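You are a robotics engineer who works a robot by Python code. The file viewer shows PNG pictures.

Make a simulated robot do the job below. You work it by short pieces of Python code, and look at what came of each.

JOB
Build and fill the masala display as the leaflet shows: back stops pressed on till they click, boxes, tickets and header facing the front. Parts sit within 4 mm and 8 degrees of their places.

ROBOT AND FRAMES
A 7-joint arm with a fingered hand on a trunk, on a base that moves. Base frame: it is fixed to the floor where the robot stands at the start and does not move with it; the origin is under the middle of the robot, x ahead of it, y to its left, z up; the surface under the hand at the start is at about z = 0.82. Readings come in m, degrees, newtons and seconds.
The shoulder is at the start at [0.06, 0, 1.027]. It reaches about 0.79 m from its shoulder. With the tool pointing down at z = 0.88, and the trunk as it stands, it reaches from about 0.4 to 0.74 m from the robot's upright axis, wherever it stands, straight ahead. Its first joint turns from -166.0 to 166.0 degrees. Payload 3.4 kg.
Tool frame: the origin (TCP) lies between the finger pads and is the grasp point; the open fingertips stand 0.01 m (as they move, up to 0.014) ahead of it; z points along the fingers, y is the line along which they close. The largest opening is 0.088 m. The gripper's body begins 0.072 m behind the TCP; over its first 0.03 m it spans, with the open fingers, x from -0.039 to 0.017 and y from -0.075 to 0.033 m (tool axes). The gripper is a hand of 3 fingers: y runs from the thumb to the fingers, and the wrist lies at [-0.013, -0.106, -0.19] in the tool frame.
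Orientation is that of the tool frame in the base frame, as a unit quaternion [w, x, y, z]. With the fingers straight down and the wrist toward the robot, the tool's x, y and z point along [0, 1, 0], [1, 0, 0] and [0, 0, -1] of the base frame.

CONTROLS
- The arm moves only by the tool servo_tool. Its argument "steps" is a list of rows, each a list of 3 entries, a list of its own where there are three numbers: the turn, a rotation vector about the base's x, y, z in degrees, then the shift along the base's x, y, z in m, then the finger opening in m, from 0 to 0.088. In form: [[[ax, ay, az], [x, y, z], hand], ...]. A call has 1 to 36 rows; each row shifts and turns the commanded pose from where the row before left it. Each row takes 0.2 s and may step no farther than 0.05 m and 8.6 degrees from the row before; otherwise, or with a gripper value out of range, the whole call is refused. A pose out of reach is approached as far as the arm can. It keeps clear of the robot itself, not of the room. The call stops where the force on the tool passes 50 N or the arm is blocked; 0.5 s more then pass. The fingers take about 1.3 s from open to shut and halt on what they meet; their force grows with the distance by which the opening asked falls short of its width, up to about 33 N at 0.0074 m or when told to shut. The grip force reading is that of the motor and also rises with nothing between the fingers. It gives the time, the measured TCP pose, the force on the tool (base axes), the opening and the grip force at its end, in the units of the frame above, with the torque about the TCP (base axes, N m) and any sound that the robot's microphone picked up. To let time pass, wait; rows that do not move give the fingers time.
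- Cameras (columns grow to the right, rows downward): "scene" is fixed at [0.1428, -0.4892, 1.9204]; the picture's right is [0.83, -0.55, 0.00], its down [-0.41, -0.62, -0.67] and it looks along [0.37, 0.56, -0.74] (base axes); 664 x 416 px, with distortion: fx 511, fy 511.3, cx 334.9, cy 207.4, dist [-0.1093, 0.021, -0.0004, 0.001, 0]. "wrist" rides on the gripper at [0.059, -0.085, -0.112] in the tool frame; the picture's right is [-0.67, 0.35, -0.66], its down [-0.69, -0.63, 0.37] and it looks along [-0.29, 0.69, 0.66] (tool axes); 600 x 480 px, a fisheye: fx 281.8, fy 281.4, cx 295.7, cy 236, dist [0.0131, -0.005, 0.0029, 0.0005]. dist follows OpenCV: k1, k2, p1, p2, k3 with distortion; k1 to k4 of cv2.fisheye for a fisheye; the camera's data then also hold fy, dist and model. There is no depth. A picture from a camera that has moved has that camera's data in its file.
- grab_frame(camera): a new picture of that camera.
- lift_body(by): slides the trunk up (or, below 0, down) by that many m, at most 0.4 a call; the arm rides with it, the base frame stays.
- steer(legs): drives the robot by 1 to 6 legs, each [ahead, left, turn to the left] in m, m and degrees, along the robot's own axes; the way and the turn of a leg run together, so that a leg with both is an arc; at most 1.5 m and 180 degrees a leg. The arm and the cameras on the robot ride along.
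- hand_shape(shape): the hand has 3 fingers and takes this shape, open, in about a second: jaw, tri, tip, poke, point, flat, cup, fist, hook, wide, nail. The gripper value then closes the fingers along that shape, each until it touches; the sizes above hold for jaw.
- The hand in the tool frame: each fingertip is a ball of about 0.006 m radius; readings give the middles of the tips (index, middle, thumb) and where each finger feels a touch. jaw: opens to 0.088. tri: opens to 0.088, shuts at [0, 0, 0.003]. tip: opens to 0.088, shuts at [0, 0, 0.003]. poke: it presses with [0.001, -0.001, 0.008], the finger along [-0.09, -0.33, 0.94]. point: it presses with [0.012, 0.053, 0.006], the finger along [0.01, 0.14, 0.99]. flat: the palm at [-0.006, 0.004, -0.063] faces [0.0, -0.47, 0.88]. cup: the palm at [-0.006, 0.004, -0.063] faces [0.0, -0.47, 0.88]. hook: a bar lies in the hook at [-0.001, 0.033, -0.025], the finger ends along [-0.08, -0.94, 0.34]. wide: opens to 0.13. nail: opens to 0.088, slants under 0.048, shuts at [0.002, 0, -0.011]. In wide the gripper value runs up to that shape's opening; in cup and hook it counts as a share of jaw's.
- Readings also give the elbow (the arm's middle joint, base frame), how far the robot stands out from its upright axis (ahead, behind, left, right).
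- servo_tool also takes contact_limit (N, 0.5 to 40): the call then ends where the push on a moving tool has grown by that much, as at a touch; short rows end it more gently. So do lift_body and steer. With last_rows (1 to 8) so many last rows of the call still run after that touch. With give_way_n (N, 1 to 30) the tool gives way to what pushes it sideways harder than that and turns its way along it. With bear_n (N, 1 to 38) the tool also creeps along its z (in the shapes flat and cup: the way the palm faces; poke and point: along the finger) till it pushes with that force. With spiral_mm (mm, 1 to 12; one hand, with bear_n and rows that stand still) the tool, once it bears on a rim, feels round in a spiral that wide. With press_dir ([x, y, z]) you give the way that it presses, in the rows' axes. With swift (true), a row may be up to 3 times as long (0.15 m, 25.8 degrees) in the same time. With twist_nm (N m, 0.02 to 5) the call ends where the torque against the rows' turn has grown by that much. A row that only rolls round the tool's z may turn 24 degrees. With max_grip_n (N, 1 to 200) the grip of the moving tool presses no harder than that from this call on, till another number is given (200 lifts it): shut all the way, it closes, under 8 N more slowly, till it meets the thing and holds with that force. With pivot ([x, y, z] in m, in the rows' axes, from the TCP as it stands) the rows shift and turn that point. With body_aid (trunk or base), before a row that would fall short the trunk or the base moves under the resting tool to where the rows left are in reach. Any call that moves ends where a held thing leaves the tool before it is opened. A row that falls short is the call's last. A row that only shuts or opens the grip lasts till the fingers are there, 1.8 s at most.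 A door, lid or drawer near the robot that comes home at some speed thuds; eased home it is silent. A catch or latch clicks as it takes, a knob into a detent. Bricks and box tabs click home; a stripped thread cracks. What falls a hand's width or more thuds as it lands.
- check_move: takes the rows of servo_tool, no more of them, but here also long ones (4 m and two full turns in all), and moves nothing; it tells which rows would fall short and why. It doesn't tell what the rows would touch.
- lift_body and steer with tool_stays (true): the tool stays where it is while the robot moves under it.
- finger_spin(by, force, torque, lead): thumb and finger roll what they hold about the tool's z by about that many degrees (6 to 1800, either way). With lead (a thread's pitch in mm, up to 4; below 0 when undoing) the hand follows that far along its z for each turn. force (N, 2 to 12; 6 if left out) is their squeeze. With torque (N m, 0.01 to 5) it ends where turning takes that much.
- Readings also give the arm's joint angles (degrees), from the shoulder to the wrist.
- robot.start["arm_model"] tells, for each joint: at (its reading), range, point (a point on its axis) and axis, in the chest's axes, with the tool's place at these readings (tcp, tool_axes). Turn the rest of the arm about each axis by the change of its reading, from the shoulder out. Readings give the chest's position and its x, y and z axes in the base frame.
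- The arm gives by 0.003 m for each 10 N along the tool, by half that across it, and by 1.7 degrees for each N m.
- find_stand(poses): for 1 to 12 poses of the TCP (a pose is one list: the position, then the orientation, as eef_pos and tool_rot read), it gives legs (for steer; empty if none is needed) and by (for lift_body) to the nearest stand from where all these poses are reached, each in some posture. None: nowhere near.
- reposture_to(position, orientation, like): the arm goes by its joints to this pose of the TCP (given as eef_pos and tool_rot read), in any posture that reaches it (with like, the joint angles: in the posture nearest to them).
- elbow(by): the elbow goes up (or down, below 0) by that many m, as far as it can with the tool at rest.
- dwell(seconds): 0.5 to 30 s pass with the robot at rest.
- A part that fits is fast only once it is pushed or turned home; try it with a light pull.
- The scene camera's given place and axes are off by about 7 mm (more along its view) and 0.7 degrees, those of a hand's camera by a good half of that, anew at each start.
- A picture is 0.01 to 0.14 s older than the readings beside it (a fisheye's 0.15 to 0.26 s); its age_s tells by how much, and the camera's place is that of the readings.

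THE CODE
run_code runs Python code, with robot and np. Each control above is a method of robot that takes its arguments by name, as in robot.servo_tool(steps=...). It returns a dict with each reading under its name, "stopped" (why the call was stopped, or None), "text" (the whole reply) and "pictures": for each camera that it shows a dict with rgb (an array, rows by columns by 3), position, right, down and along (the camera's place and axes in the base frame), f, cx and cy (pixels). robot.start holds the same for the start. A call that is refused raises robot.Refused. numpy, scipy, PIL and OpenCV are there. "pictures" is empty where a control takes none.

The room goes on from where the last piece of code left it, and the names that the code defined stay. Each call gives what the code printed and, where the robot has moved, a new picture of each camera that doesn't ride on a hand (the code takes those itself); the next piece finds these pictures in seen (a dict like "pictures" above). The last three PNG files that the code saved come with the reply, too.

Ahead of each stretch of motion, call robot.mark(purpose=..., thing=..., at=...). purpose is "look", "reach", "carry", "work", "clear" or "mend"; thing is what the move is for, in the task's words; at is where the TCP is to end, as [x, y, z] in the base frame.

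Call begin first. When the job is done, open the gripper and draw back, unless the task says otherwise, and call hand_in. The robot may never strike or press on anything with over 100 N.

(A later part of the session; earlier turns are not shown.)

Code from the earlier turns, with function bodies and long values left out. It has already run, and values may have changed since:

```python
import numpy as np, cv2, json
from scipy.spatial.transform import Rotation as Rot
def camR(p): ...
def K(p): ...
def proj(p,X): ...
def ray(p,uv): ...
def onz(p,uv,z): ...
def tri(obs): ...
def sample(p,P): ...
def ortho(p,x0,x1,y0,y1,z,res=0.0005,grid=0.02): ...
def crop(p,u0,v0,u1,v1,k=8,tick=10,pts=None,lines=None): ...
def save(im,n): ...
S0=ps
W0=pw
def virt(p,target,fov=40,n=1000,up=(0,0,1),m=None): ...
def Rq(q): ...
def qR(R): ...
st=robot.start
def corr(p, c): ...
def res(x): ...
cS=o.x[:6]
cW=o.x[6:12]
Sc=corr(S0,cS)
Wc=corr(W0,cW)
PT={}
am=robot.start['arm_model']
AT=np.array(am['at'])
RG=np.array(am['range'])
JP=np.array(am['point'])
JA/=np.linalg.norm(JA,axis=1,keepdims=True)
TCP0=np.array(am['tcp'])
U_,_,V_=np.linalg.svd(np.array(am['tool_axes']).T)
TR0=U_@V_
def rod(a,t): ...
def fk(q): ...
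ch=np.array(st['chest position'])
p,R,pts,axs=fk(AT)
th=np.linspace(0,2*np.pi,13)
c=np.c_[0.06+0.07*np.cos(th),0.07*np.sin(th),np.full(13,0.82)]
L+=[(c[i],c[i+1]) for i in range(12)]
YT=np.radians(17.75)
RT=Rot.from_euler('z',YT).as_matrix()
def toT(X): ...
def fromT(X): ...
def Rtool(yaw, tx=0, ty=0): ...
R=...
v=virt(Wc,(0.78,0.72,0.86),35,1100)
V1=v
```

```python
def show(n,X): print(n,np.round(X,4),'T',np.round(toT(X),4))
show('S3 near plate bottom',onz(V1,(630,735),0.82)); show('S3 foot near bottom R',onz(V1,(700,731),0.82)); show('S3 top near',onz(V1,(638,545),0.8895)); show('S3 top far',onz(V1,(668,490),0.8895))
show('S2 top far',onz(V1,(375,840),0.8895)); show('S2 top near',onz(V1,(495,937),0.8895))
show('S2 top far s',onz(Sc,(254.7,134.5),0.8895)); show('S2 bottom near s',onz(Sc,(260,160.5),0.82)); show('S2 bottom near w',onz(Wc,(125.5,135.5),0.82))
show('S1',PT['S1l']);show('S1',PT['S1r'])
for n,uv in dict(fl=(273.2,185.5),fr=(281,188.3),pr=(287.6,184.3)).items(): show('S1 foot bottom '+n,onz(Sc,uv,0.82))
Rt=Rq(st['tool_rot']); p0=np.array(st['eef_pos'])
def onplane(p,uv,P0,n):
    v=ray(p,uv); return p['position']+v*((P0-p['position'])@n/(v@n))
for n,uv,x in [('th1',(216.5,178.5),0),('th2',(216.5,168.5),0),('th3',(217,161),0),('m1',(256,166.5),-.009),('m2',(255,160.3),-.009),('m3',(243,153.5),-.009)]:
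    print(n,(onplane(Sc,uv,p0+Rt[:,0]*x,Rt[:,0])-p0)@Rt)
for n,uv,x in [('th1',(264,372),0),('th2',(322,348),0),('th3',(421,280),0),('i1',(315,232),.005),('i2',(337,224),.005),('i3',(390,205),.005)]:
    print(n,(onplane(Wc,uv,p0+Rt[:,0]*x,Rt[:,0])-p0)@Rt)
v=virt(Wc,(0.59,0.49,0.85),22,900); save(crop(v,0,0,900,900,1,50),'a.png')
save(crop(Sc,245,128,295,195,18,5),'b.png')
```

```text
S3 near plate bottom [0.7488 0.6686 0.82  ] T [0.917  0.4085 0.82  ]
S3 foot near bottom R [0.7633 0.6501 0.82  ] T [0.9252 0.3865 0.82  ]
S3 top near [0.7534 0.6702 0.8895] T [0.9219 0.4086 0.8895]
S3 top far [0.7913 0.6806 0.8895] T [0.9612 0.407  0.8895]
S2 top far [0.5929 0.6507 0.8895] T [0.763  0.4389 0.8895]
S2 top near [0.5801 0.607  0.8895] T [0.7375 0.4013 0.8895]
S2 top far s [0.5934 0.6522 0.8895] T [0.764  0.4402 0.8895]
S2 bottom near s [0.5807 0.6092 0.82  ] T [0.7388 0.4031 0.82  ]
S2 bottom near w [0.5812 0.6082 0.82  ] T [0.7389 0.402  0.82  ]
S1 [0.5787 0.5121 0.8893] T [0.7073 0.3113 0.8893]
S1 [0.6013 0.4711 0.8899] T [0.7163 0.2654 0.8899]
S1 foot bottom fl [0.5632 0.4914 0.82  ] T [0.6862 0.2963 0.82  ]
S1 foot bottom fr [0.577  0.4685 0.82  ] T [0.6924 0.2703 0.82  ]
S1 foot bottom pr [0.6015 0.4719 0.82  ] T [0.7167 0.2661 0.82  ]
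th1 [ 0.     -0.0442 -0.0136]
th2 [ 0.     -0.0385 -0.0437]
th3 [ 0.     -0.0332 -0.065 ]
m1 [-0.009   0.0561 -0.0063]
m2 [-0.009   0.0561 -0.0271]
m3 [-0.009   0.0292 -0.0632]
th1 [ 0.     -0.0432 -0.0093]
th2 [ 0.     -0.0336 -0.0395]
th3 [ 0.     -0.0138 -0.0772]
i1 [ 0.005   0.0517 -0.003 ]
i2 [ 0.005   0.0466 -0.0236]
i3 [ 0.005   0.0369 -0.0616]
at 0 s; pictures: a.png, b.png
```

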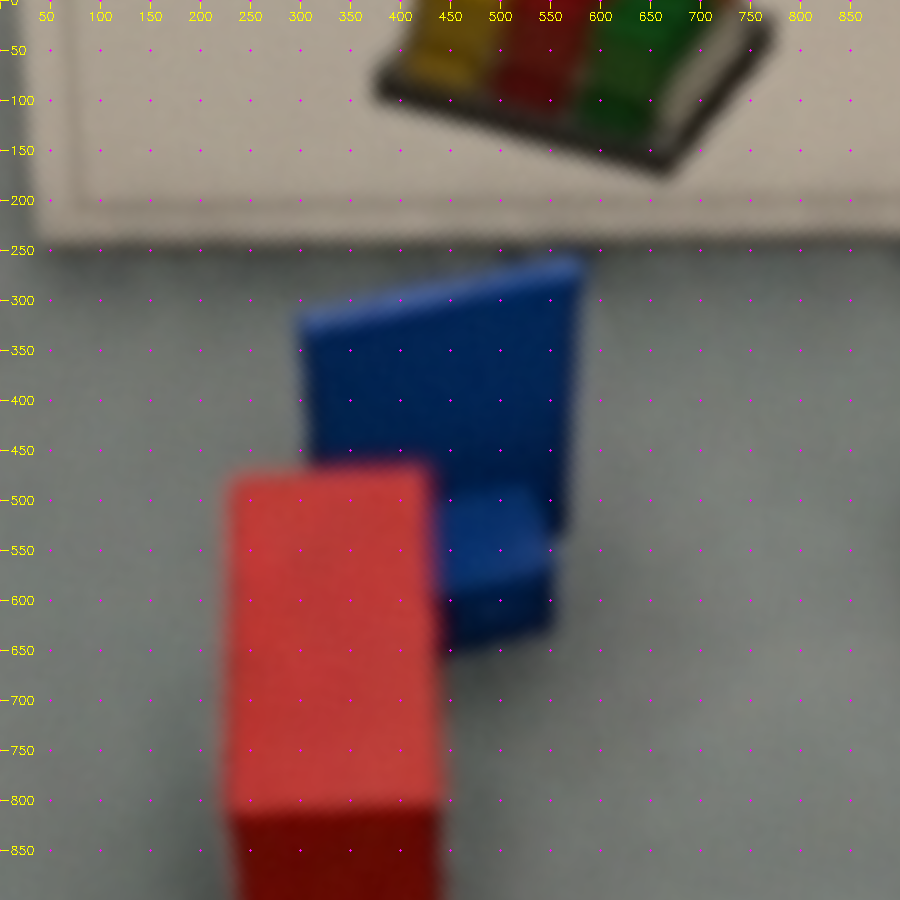

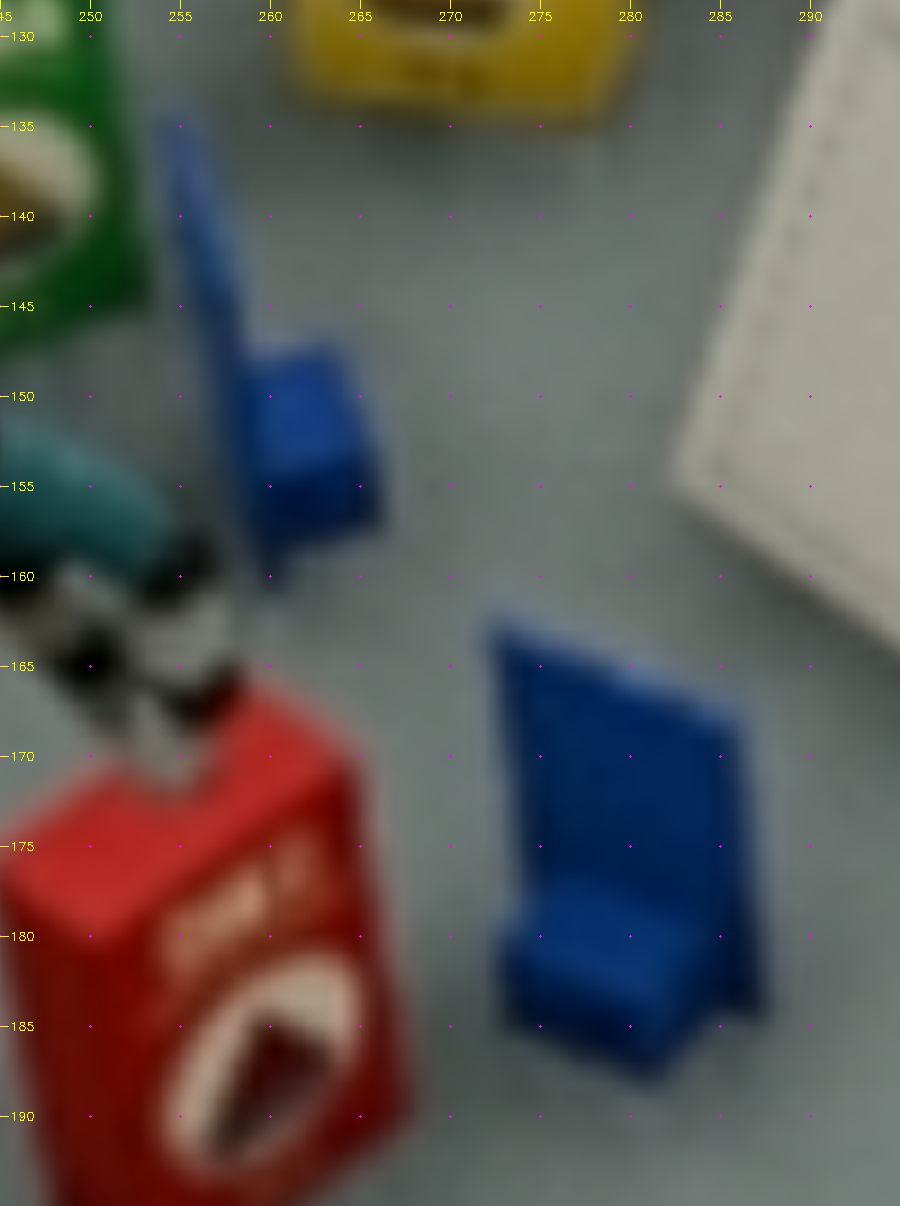

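```python
LD=PT['LD'].copy(); LB=PT['LB'].copy(); LC=onz(Sc,(385.3,227),0.821); LA=LD+LB-LC
for n,X in dict(LA=LA,LB=LB,LC=LC,LD=LD).items(): show(n,X)
print(proj(Sc,LA))
# obstacles as oriented boxes: centre, rotation, half sizes (base frame)
def Rz(d): return Rot.from_euler('z',d,degrees=True).as_matrix()
e1=(LC-LD)/np.linalg.norm(LC-LD); e2=(LA-LD); e2=e2-e1*(e2@e1); h2=np.linalg.norm(e2)/2; e2/=2*h2
OB={'leaf':((LA+LB+LC+LD)/4,np.stack([e1,e2,np.cross(e1,e2)],1),np.array([np.linalg.norm(LC-LD)/2,h2,0.003])),
'table':(fromT([1.1,0.068,0.78]),RT,np.array([0.622,0.525,0.04])),
'shelf':(fromT([1.0,0.88,1.0]),RT,np.array([1.0,0.2,1.0])),
'tray':(fromT([0.631,0.085,0.834]),RT,np.array([0.085,0.115,0.014]))}
# boxes: base x,y, heading (base) of the way opposite to the label
BX={'G1':(0.395,0.587,85),'Y1':(0.40,0.68,85),'R1':(0.511,0.490,104),'G2':(0.571,0.703,82),'Y2':(0.677,0.714,48),'R2':(0.748,0.745,110),'R3':(0.806,0.826,-10),'Y3':(0.836,0.742,-25),'G3':(0.97,0.16,55)}
for n,(x,y,a) in BX.items(): OB[n]=(np.array([x,y,0.8615]),Rz(a),np.array([0.013,0.028,0.0415]))
STP={'S1':(0.712,0.288,191),'S2':(0.750,0.420,-34),'S3':(0.941,0.408,-92)}
for n,(u,v,a) in STP.items(): OB[n]=(fromT([u,v,0.855]),Rz(a+17.75),np.array([0.002,0.023,0.035]))
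def sdist(P,ob):
    c,R,h=ob; q=np.abs((P-c)@R)-h; return np.linalg.norm(np.maximum(q,0),axis=-1)+np.minimum(q.max(-1),0)
def seg(a,b,r,n=6): return [np.r_[x,r] for x in np.linspace(a,b,n)]
def handS(w):
    h=w/2+0.006; k=(0.05-h)
    S=seg([0,-h,0.002],[0,-0.035+0.45*k,-0.04],0.0075)+seg([0,-0.035+0.45*k,-0.04],[0,-0.03,-0.075],0.014)
    for x in (0.005,-0.009): S+=seg([x,h,0.003],[x,0.051-0.62*k,-0.025],0.007)+seg([x,0.051-0.62*k,-0.025],[x,0.03,-0.063],0.008)
    S+=seg([-0.005,0.022,-0.07],[-0.011,-0.04,-0.11],0.022)+seg([-0.013,-0.06,-0.128],[-0.013,-0.106,-0.19],0.043)+[np.array([0.059,-0.085,-0.112,0.022])]
    return np.array(S)
def chestT(stand):
    u,v,hd,z=stand; return fromT([u,v,z])-Rz(17.75+hd)@np.array([0.0017,0,0]),Rz(17.75+hd)
def ik(P,R,C,q0,it=80,mid=0.0):
    cp,cR=C; Pt=(np.asarray(P)-cp)@cR; Rt=cR.T@R; q=np.array(q0,float)
    for i in range(it):
        p,Rr,pts,axs=fk(q); e=np.r_[Pt-p,0.2*Rot.from_matrix(Rt@Rr.T).as_rotvec()]
        if np.linalg.norm(e)<2e-4: break
        J=np.r_[np.cross(axs,p-pts).T,0.2*axs.T]
        w=np.ones(7)
        for _ in range(2):
            Jw=J*w; dq=w*(Jw.T@np.linalg.solve(Jw@Jw.T+4e-4*np.eye(6),e))
            bad=((q<=RG[:,0]+1.01)&(dq<0))|((q>=RG[:,1]-1.01)&(dq>0))
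            if not bad.any(): break
            w[bad]=0
        dq=np.degrees(dq); dq*=min(1,15/np.abs(dq).max()); q=np.clip(q+dq,RG[:,0]+1,RG[:,1]-1)
    return q,np.linalg.norm(e)
def clear(P,R,w,q=None,C=None,skip=()):
    S=handS(w); X=P+S[:,:3]@R.T; r=S[:,3]
    if q is not None:
        pts=fk(q)[2]@C[1].T+C[0]; A=np.array(seg(pts[1],pts[3],0.055)+seg(pts[3],pts[4],0.05,3)+seg(pts[4],pts[5],0.042,8)+[np.r_[pts[5],0.058]])
        X=np.r_[X,A[:,:3]]; r=np.r_[r,A[:,3]]
    d={n:(sdist(X,ob)-r).min() for n,ob in OB.items() if n not in skip}
    return sorted([(round(float(v),3),k) for k,v in d.items()])[:3]
rng=np.random.default_rng(0)
def best(P,R,stand,w=0.04,skip=(),n=10):
    C=chestT(stand); out=[]
    for i in range(n):
        q0=np.array([rng.uniform(-60,60),rng.uniform(10,70),rng.uniform(-50,50),rng.uniform(30,110),rng.uniform(-60,60),rng.uniform(-20,80),rng.uniform(-150,150)])
        q,e=ik(P,R,C,q0)
        if e<1e-3: out.append((np.minimum(q-RG[:,0],RG[:,1]-q)[[0,1,2,4,5,6]].min(),q))
    if not out: return None
    out.sort(key=lambda a:-a[0]); q=out[0][1]; return np.round(q),round(out[0][0]),clear(P,R,w,q,C,skip)
def wdist(P,R,stand):
    C=chestT(stand); return round(float(np.linalg.norm(P+R@np.array([-0.013,-0.106,-0.19])-(C[0]+C[1]@JP[1]))),3)
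for stand in [(0.28,0.25,0,1.026),(0.28,0.25,0,1.11)]:
  print(stand)
  for n,(u,v,z,a,ty) in dict(S1=(0.712,0.288,0.875,191,0),S2=(0.750,0.420,0.875,-34,0),S3=(0.941,0.408,0.875,-92,45),S3b=(0.941,0.408,0.875,-92,55),p1=(0.668,0.15,0.885,0,0),p3=(0.668,0.02,0.885,0,50)).items():
    P=fromT([u,v,z]); R=Rtool(a,0,ty); print(n,wdist(P,R,stand),best(P,R,stand,0.025,skip=(n[:2],)))
```

```text
LA [0.7953 0.6208 1.088 ] T [0.9467 0.3488 1.088 ]
LB [0.8895 0.211  1.0864] T [ 0.9114 -0.0702  1.0864]
LC [0.745  0.1799 0.821 ] T [ 0.7644 -0.0558  0.821 ]
LD [0.6508 0.5897 0.8226] T [0.7996 0.3632 0.8226]
[313.7162  63.0856]
(0.28, 0.25, 0, 1.026)
S1 0.482 (array([-40.,  52., -49.,  80.,  26., 100., 157.]), 15, [(0.009, 'R1'), (0.04, 'leaf'), (0.045, 'table')])
S2 0.387 (array([-75.,  32., -47., 110., -21.,  35.,  85.]), 80, [(0.043, 'G2'), (0.045, 'table'), (0.061, 'leaf')])
S3 0.536 (array([-36.,  63., -10.,  56., 127., -63., -14.]), 37, [(0.011, 'Y2'), (0.018, 'leaf'), (0.022, 'R2')])
S3b 0.522 (array([-37.,  62., -10.,  64., 115., -60.,   3.]), 49, [(-0.005, 'Y2'), (0.011, 'G2'), (0.017, 'leaf')])
p1 0.254 (array([ 30.,  -3.,   4., 142.,  67.,  17., -88.]), 81, [(0.027, 'tray'), (0.055, 'table'), (0.102, 'leaf')])
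p3 0.444 (array([ 81.,  46.,  28.,  93.,  41.,  68., -64.]), 47, [(0.021, 'tray'), (0.049, 'table'), (0.085, 'leaf')])
(0.28, 0.25, 0, 1.11)
S1 0.482 (array([  28.,   70.,   59.,   80.,  -45.,   98., -153.]), 17, [(0.009, 'R1'), (0.04, 'leaf'), (0.045, 'table')])
S2 0.388 (array([-69.,  44., -40., 109., -22.,  25.,  94.]), 74, [(0.043, 'G2'), (0.045, 'table'), (0.061, 'leaf')])
S3 0.547 (array([-12.,  81.,  42.,  50.,  75., -79.,  -5.]), 36, [(0.011, 'Y2'), (0.018, 'leaf'), (0.022, 'R2')])
S3b 0.537 (array([-39.,  75., -15.,  56., 119., -57.,   8.]), 43, [(-0.005, 'Y2'), (0.011, 'G2'), (0.017, 'leaf')])
p1 0.252 (array([ 51.,  17.,  24., 143., -42., -15.,  14.]), 100, [(0.027, 'tray'), (0.055, 'table'), (0.102, 'leaf')])
p3 0.457 (array([ 61.,  55.,   2.,  89.,  59.,  73., -80.]), 42, [(0.021, 'tray'), (0.049, 'table'), (0.085, 'leaf')])
at 0 s; pictures: none, as the robot has not moved
```

```python
for uv in [(60,316),(140,353),(220,378),(380,402)]: print(toT(onz(Wc,uv,0.82)))
SH={}  # all shots
def reading(r):
    global cur
    cur=r
    print('t',r['time_s'],'stop',r['stopped'],'T',np.round(toT(r['eef_pos']),4),'F',r['contact_force'],'M',r['moment'],'w',r['width'],'g',r['grasp_force'],'q',r['joint angles'])
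    extra=[l for l in r['text'].split('\n') if not any(l.startswith(k) for k in ('time_s','eef_pos','tool_rot','contact_force','moment','width','grasp_force','shape','fingertips','joint angles','elbow','trunk','robot x','stands out','chest'))]
    if extra: print('   ',' | '.join(extra))
    return r
def shot(n,cam='wrist'):
    p=robot.grab_frame(camera=cam)['pictures'][cam]; p['r']=cur; SH[n]=p; return p
cur=st; W0['r']=st; S0['r']=st; SH['w0']=W0; SH['s0']=S0
def baseT():
    x,y,h=cur['robot x, y, heading']; t=toT([x,y,0]); return (t[0],t[1],h-17.75,cur['chest position'][2])
robot.mark(purpose='reach',thing='back stop',at=list(fromT([0.614,0.404,1.045])))
r=reading(robot.steer(legs=[[0.193,0.061,17.75]])); print(r['text']); print(baseT())
p=shot('w1'); shot('s1','scene')
save(cv2.resize(p['rgb'],None,fx=2,fy=2,interpolation=cv2.INTER_CUBIC),'a.png')
```

```text
[0.4785 0.3545 0.82  ]
[0.4774 0.2554 0.82  ]
[0.4786 0.1499 0.82  ]
[ 0.4852 -0.2064  0.82  ]
t 1.9 stop None T [0.6148 0.4052 1.0455] F [-0.1, 0.5, 0.3] M [0.0, 0.04, 0.0] w 0.0876 g 0.0 q [76.6, -44.5, 100.8, 79.0, 23.6, 58.5, 34.4]
time_s: 1.9
eef_pos: [0.462, 0.5733, 1.0455]
tool_rot: [0.001, 0.59, 0.807, 0.0]
contact_force: [-0.1, 0.5, 0.3]
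moment: [0.0, 0.04, 0.0]
width: 0.0876
grasp_force: 0.0
shape: jaw
fingertips: [[0.0052, 0.0491, 0.0017], [-0.0091, 0.0502, 0.0027], [0.0, -0.0497, 0.0007]]
joint angles: [76.6, -44.5, 100.8, 79.0, 23.6, 58.5, 34.4]
elbow: [0.1697, 0.2835, 1.2075]
trunk travel left (down, up): [-0.5, 0.09]
robot x, y, heading: [0.1799, 0.0906, 17.7]
stands out: [0.479, 0.272, 0.452, 0.28]
chest position: [0.1793, 0.0902, 1.0263]
chest axes: [[0.9528, 0.3036, 0.0004], [-0.3036, 0.9528, -0.0014], [-0.0008, 0.0012, 1.0]]
(np.float64(0.19895670984776354), np.float64(0.03144197205254188), -0.05000000000000071, 1.0263)
at 2 s; pictures: scene, a.png
```

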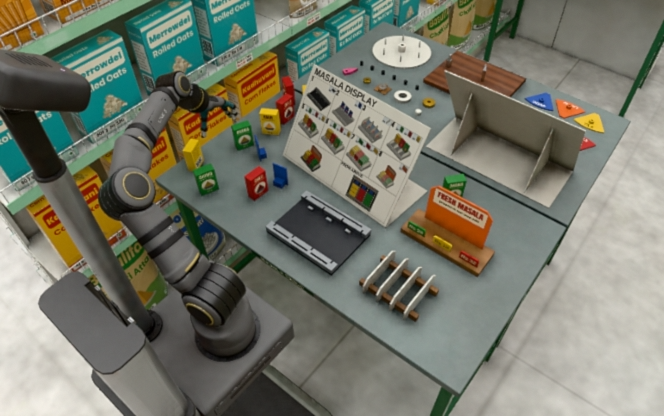

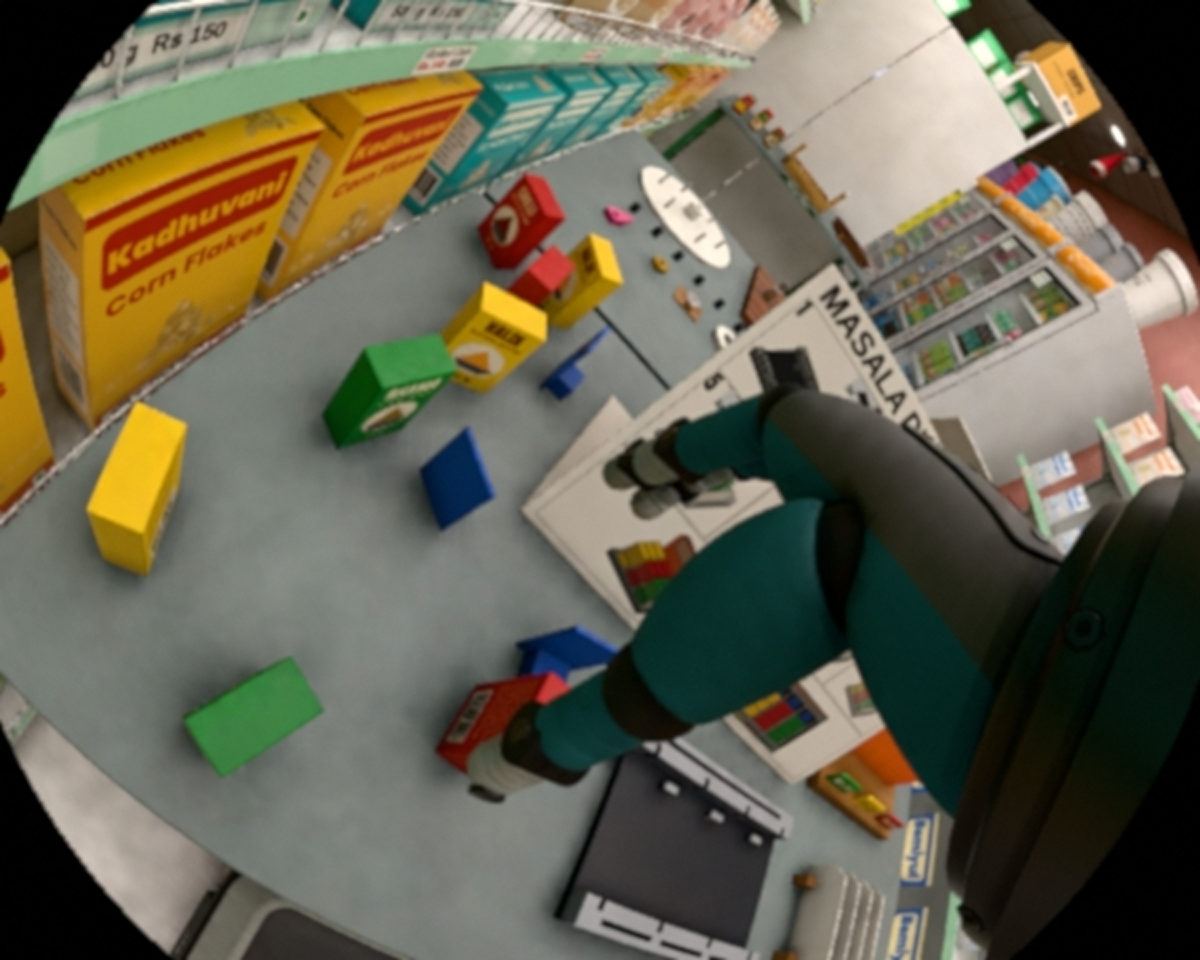

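```python
def cam(n):
    p=SH[n]; return corr(p,cW if p['model']=='fisheye' else cS)
def orthoT(p,u0,u1,v0,v1,z,res=0.00025,grid=0.01,fr=None,lines=None):
    us=np.arange(u1,u0,-res); vs=np.arange(v1,v0,-res)
    P=np.stack(np.broadcast_arrays(us[:,None],vs[None,:],z),-1)
    P=fromT(P) if fr is None else P@fr[1].T+fr[0]
    im=sample(p,P).copy()
    if grid:
        for x in np.arange(np.ceil(u0/grid)*grid,u1,grid):
            r=int(round((u1-x)/res)); cv2.line(im,(0,r),(12,r),(255,255,0),1); cv2.putText(im,'%d'%round(x*1000),(14,r+4),0,0.4,(255,255,0),1)
            for y in np.arange(np.ceil(v0/grid)*grid,v1,grid):
                c=int(round((v1-y)/res)); cv2.circle(im,(c,r),1,(255,0,255),-1)
        for y in np.arange(np.ceil(v0/grid)*grid,v1,grid):
            c=int(round((v1-y)/res)); cv2.line(im,(c,0),(c,12),(255,255,0),1); cv2.putText(im,'%d'%round(y*1000),(c-12,24),0,0.35,(255,255,0),1)
    if lines is not None:
        for a,b in lines:
            q=np.array([[(v1-a[1])/res,(u1-a[0])/res],[(v1-b[1])/res,(u1-b[0])/res]])
            cv2.polylines(im,[np.round(q*16).astype(np.int32)],False,(0,255,255),1,cv2.LINE_AA,4)
    return im
for z in (0.75,0.78,0.8,0.82): print(z,toT(onz(cam('s1'),(292,322),z)))
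save(orthoT(cam('w0'),0.53,0.735,-0.045,0.215,0.847),'a.png')
save(orthoT(cam('w1'),0.53,0.735,-0.045,0.215,0.847),'b.png')
save(orthoT(cam('s1'),0.53,0.735,-0.045,0.215,0.847),'c.png')
```

```text
0.75 [ 0.4096 -0.0215  0.75  ]
0.78 [ 0.3987 -0.0339  0.78  ]
0.8 [ 0.3915 -0.0422  0.8   ]
0.82 [ 0.3842 -0.0505  0.82  ]
at 2 s; pictures: a.png, b.png, c.png
```

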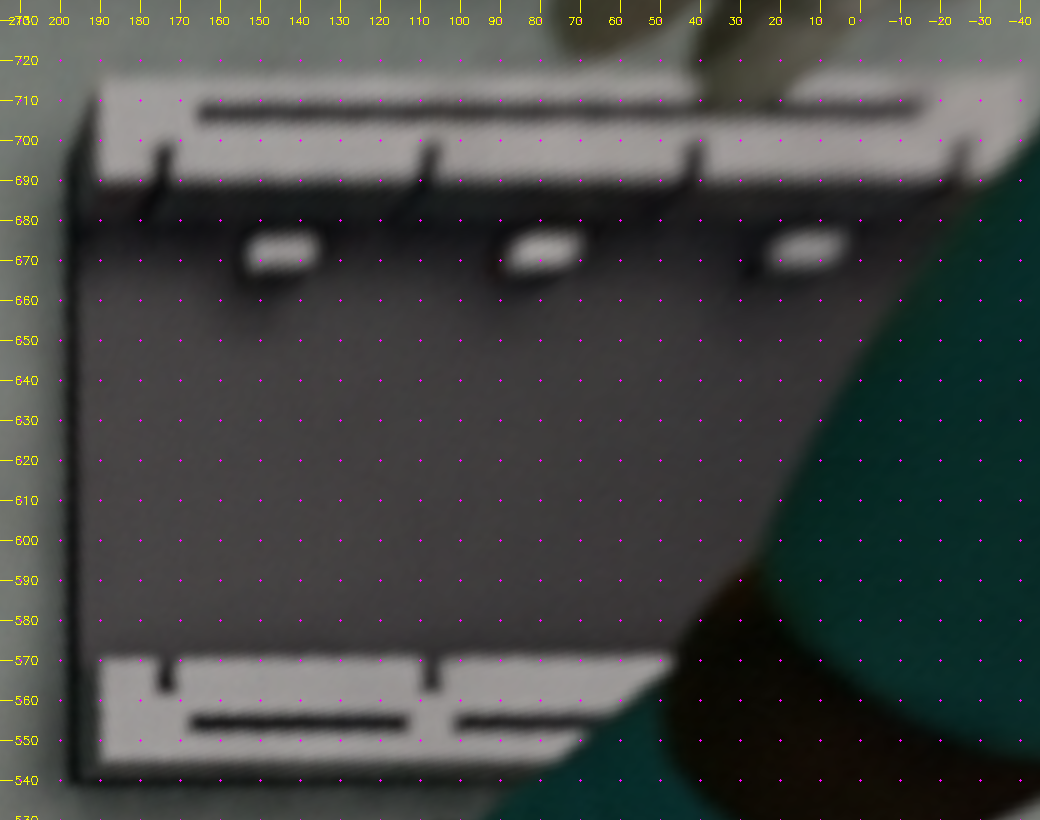

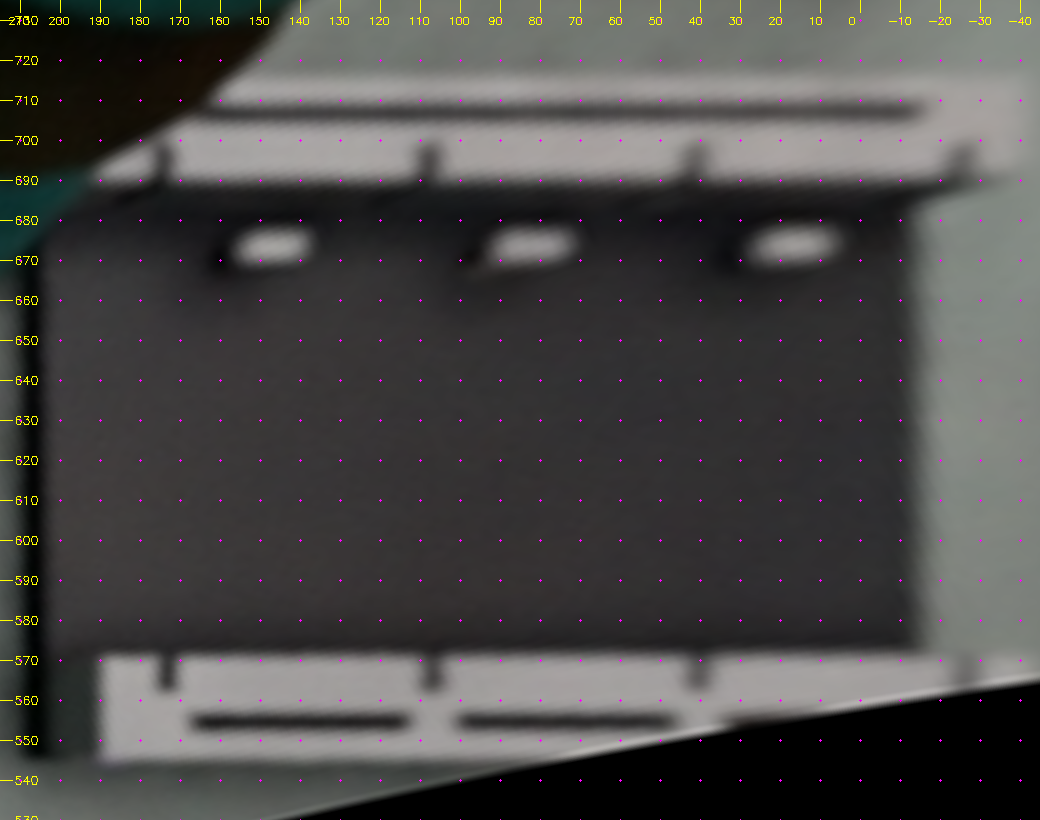

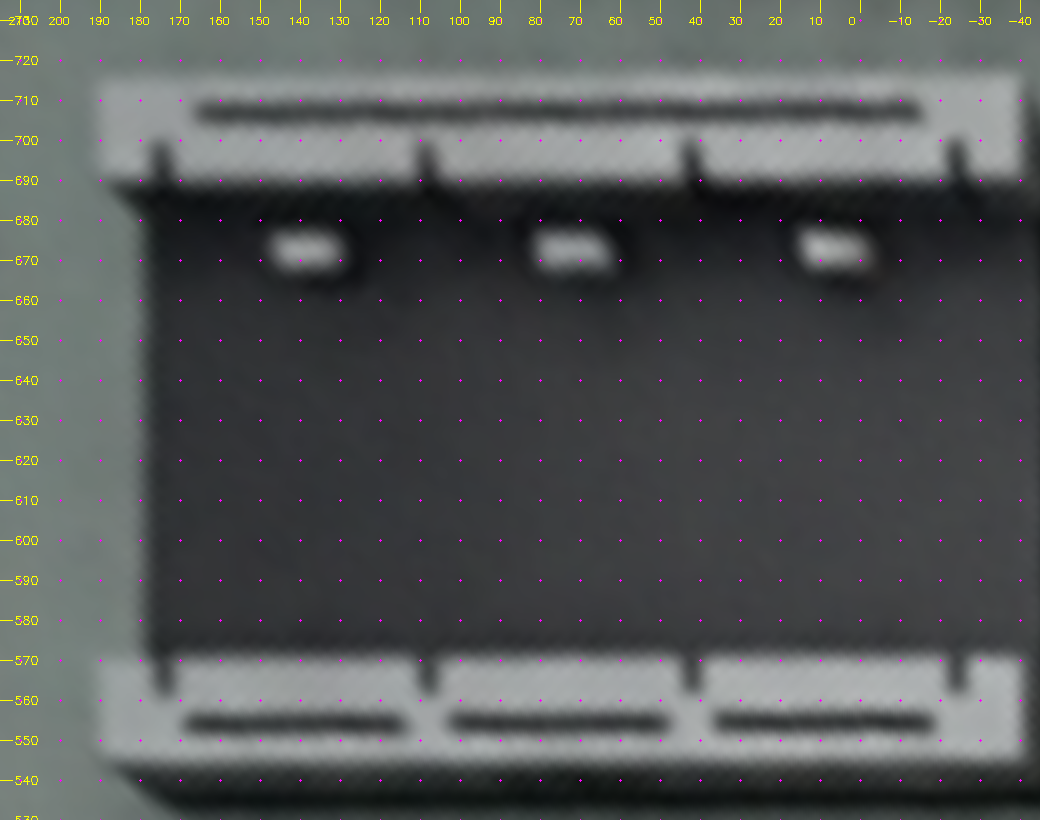

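```python
robot.mark(purpose='reach',thing='back stop',at=list(cur['eef_pos']))
r=reading(robot.steer(legs=[[0.079,0.205,0.0]],tool_stays=True)); print(baseT(),r['stands out'],r['elbow'],r['tool_rot'])
p=shot('w2'); shot('s2','scene')
save(orthoT(cam('w2'),0.53,0.735,-0.045,0.215,0.847),'b.png')
save(orthoT(cam('w2'),0.5,1.08,0.25,0.62,0.903,0.0005,0.02),'a.png')
```

```text
t 3.3 stop None T [0.615  0.4047 1.0455] F [-0.2, 0.1, -0.5] M [0.03, -0.05, -0.01] w 0.0876 g 0.1 q [68.3, -40.4, 95.2, 89.0, 21.2, 54.8, 32.7]
    cut short: leg 1
(np.float64(0.20740547532895076), np.float64(0.06013201147119551), -0.14999999999999858, 1.0262) [0.467, 0.273, 0.421, 0.267] [0.1589, 0.2951, 1.2199] [0.001, 0.59, 0.807, 0.0]
at 3 s; pictures: scene, b.png, a.png
```

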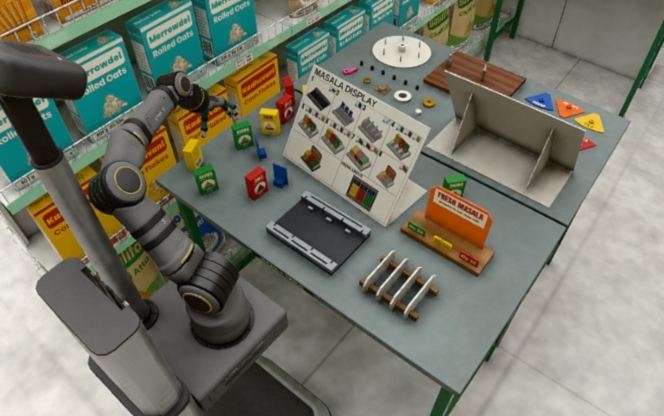

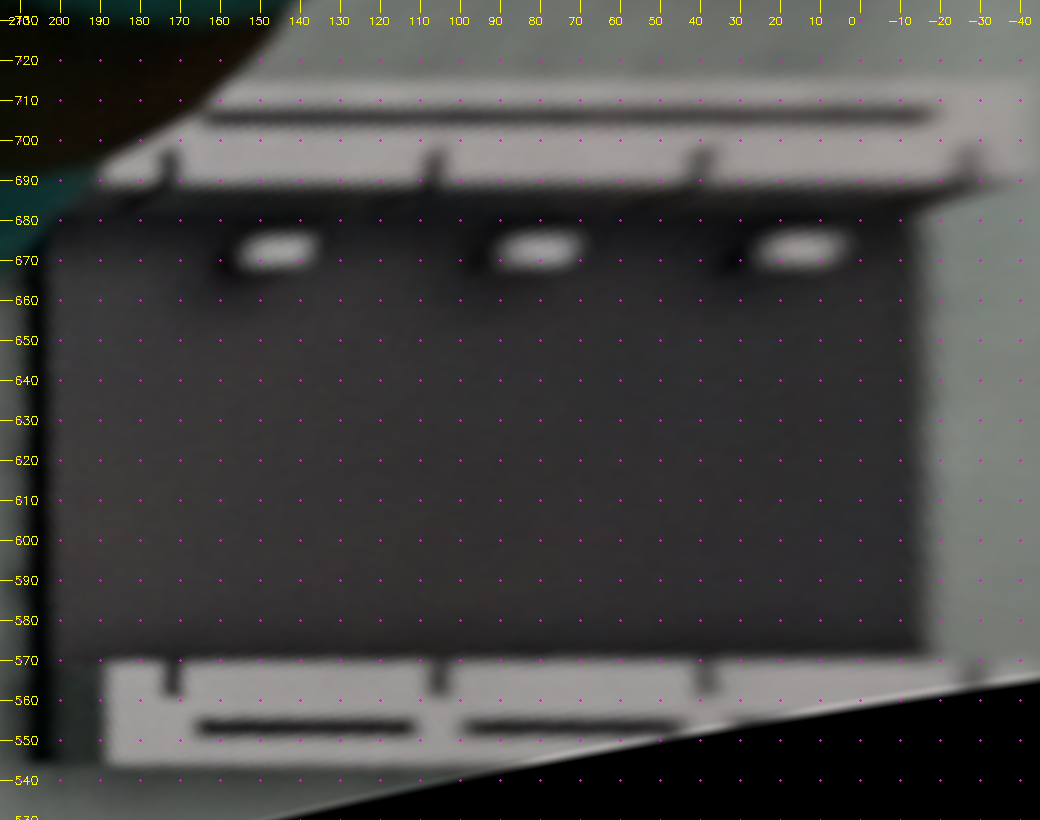

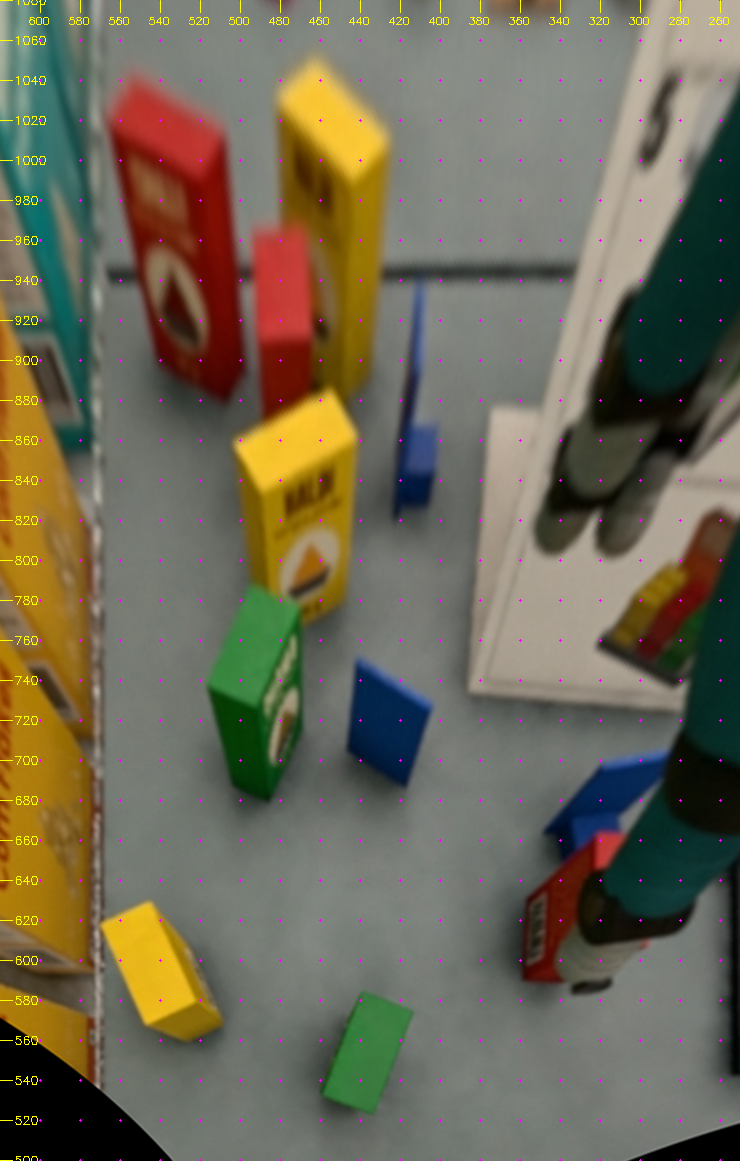

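```python
from scipy.spatial.transform import Slerp
from scipy.ndimage import gaussian_filter1d
def pose(): return np.array(cur['eef_pos'],float),Rq(cur['tool_rot'])
Wcmd=0.088
def plan(wps,vmax=0.042,amax=7.5,blend=0.5,ease=True,start=None,slow=0):
    # wps: list of (P,R,w); returns list of poses (one for each row)
    P0,R0=start or pose(); Ps=[P0]; Rs=[R0]; ws=[Wcmd]
    for P,R,w in wps: Ps.append(np.array(P,float)); Rs.append(Rs[-1] if R is None else R); ws.append(ws[-1] if w is None else w)
    c=[0]
    for i in range(1,len(Ps)):
        c.append(c[-1]+max(np.linalg.norm(Ps[i]-Ps[i-1])/vmax,np.degrees(Rot.from_matrix(Rs[i]@Rs[i-1].T).magnitude())/amax,0.05))
    c=np.array(c); s=np.linspace(0,c[-1],max(int(c[-1]*20),20))
    Pd=np.stack([np.interp(s,c,np.array(Ps)[:,k]) for k in range(3)],1); Q=Slerp(c,Rot.from_matrix(Rs))(s).as_quat(); wd=np.interp(s,c,ws)
    for i in range(1,len(Q)):
        if Q[i]@Q[i-1]<0: Q[i]*=-1
    if blend and len(wps)>1:
        sg=blend/(s[1]-s[0]); m=min(int(4*sg)+1,len(s)-1)
        def sm(A):
            B=np.r_[2*A[0]-A[m:0:-1],A,2*A[-1]-A[-2:-m-2:-1]]; return gaussian_filter1d(B,sg,axis=0)[m:-m]
        Pd=sm(Pd); Q=sm(Q)
    n=1
    while True:
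        wt=np.ones(n)
        if ease and n>=3: wt[0]=0.55; wt[-1]=0.4
        if ease and n>=5: wt[-1]=0.3; wt[-2]=0.7
        if slow and n>=7: wt[-1]=0.15; wt[-2]=0.3; wt[-3]=0.5; wt[-4]=0.75
        if c[-1]/wt.sum()<=1.0: break
        n+=1
    t=np.cumsum(wt)/wt.sum()*c[-1]; out=[]
    for x in t:
        out.append((np.array([np.interp(x,s,Pd[:,k]) for k in range(3)]),Rot.from_quat([np.interp(x,s,Q[:,k]) for k in range(4)]).as_matrix(),float(np.interp(x,s,wd))))
    out[-1]=(Ps[-1],Rs[-1],ws[-1]); return out
def rows_of(ps,start=None):
    P,R=start or pose(); rows=[]
    for P2,R2,w in ps:
        rows.append([[float(x) for x in Rot.from_matrix(R2@R.T).as_rotvec(degrees=True)],[float(x) for x in P2-P],float(np.clip(w,0,0.088))]); P,R=P2,R2
    return rows
def sim(ps,skip=(),verbose=False,q=None,stand=None,wmin=0):
    C=chestT(stand or baseT()); q=np.array(cur['joint angles'] if q is None else q); worst={}; emax=0
    for P,R,w in ps:
        q,e=ik(P,R,C,q); cl=clear(P,R,max(w,wmin),q,C,skip); emax=max(emax,e)
        for d,k in cl: worst[k]=min(worst.get(k,9),d)
        if verbose: print(np.round(toT(P),3),np.round(q),round(e,4),cl)
    print('sim rows',len(ps),'err',round(emax,4),'q',np.round(q),'clear',sorted([(v,k) for k,v in worst.items()])[:5]); return q
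def chk(ps):
    t=robot.check_move(steps=rows_of(ps))['text']; print('check:',t); return t
def go(ps,**kw):
    global Wcmd
    rows=rows_of(ps)
    for i in range(0,len(rows),36):
        r=reading(robot.servo_tool(steps=rows[i:i+36],**kw))
        if r['stopped']: break
    Wcmd=ps[-1][2]; P,R=pose()
    print('   off aim mm',np.round(toT(P-ps[-1][0])*1000,1),'deg',np.round(toT(Rot.from_matrix(R@ps[-1][1].T).as_rotvec(degrees=True)),2))
    return r
ps=plan([(fromT([0.668,0.253,0.99]),Rtool(-34),0.034)])
sim(ps); chk(ps)
robot.mark(purpose='reach',thing='back stop',at=list(ps[-1][0]))
go(ps); print(baseT(),cur['stands out'],cur['elbow'],cur['fingertips'])
p=shot('w3'); shot('s3','scene')
save(cv2.resize(p['rgb'],None,fx=2,fy=2,interpolation=cv2.INTER_CUBIC),'a.png')
def leafview(p,n=1500):
    a=np.linspace(-.02,1.02,n); b=np.linspace(-.02,1.02,int(n*0.72))
    return sample(p,LA+a[None,:,None]*(LB-LA)+b[:,None,None]*(LD-LA))
save(leafview(cam('w3')),'b.png')
```

```text
sim rows 6 err 0.0002 q [ 79. -49.  91. 100.  23.  55.  47.] clear [(0.083, 'R1'), (0.095, 'S1'), (0.127, 'G1'), (0.136, 'tray'), (0.154, 'S2')]
check: every row is in reach
fingertips at the last pose, as now bent (base frame): [[0.608, 0.435, 0.988], [0.605, 0.421, 0.987], [0.512, 0.457, 0.989]]
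t 5.8 stop None T [0.6686 0.2528 0.9896] F [0.6, -0.1, -0.1] M [-0.01, 0.0, 0.02] w 0.0342 g 0.0 q [78.3, -48.1, 90.1, 102.0, 22.7, 53.7, 46.9]
    joints allow a turn about the tool's z of: [80.0, -180.0]
   off aim mm [ 0.6 -0.2 -0.4] deg [ 0.18 -0.18  0.15]
(np.float64(0.20724926288918086), np.float64(0.05997201874116966), -0.14999999999999858, 1.0262) [0.501, 0.273, 0.317, 0.267] [0.172, 0.3275, 1.2021] [[0.0047, 0.0232, 0.0029], [-0.0093, 0.0231, 0.0028], [-0.0001, -0.025, 0.0024]]
at 6 s; pictures: scene, a.png, b.png
```

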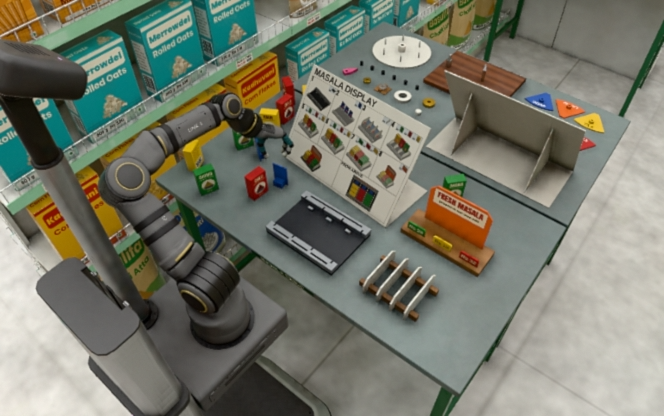

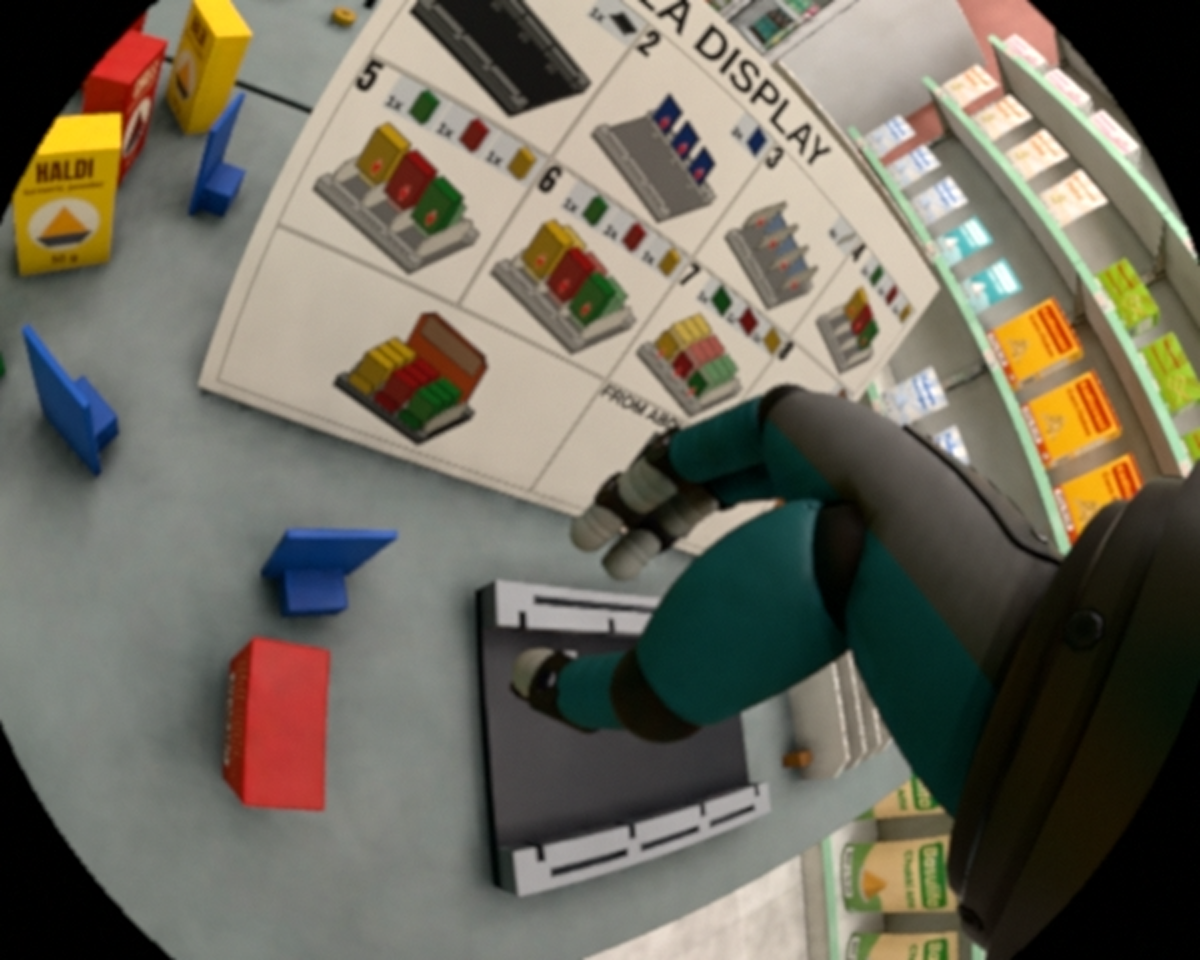

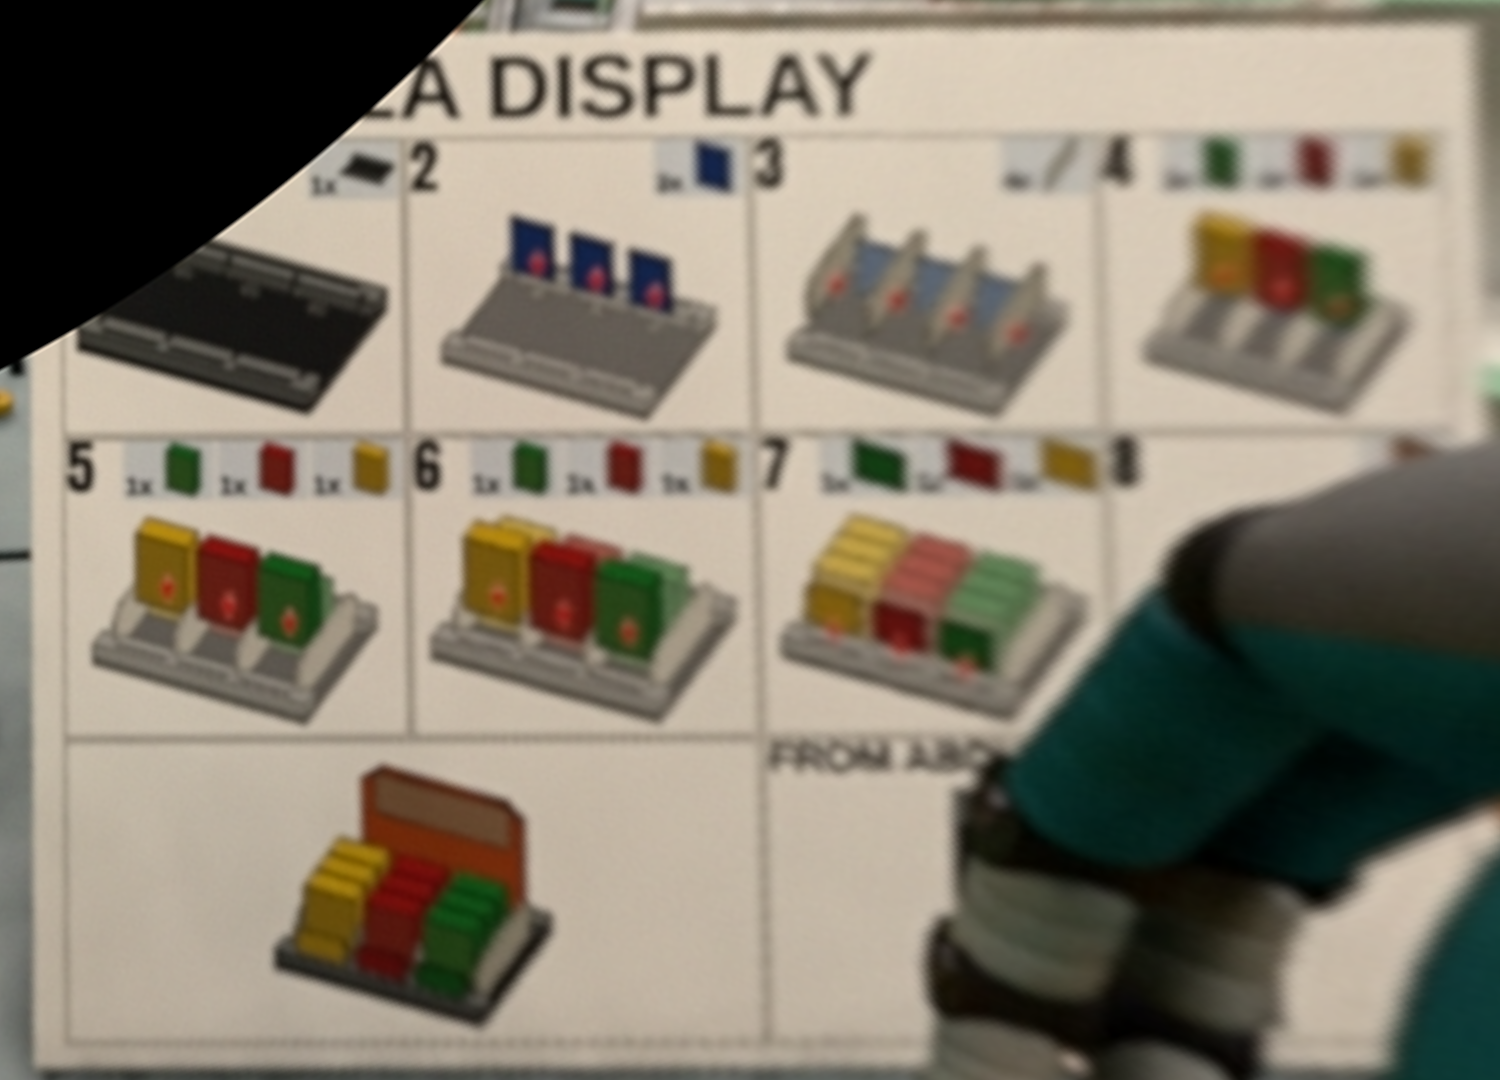

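```python
robot.mark(purpose='reach',thing='back stop',at=list(fromT([0.74,0.428,0.99])))
r=reading(robot.steer(legs=[[0.070,0.176,0.0]])); print(baseT(),r['stands out'],r['elbow'],r['tool_rot'])
p=shot('w4'); shot('s4','scene')
save(cv2.resize(p['rgb'],None,fx=2,fy=2,interpolation=cv2.INTER_CUBIC),'a.png')
```

```text
t 7.6 stop None T [0.7403 0.426  0.991 ] F [-0.7, 0.1, -0.1] M [-0.02, 0.0, 0.02] w 0.0344 g 0.0 q [78.2, -48.1, 90.0, 102.1, 22.7, 53.7, 46.9]
(np.float64(0.2849986776059622), np.float64(0.2359461035127574), -0.05000000000000071, 1.026) [0.501, 0.271, 0.316, 0.274] [0.1903, 0.5173, 1.1992] [-0.002, 0.799, 0.601, 0.001]
at 8 s; pictures: scene, a.png
```

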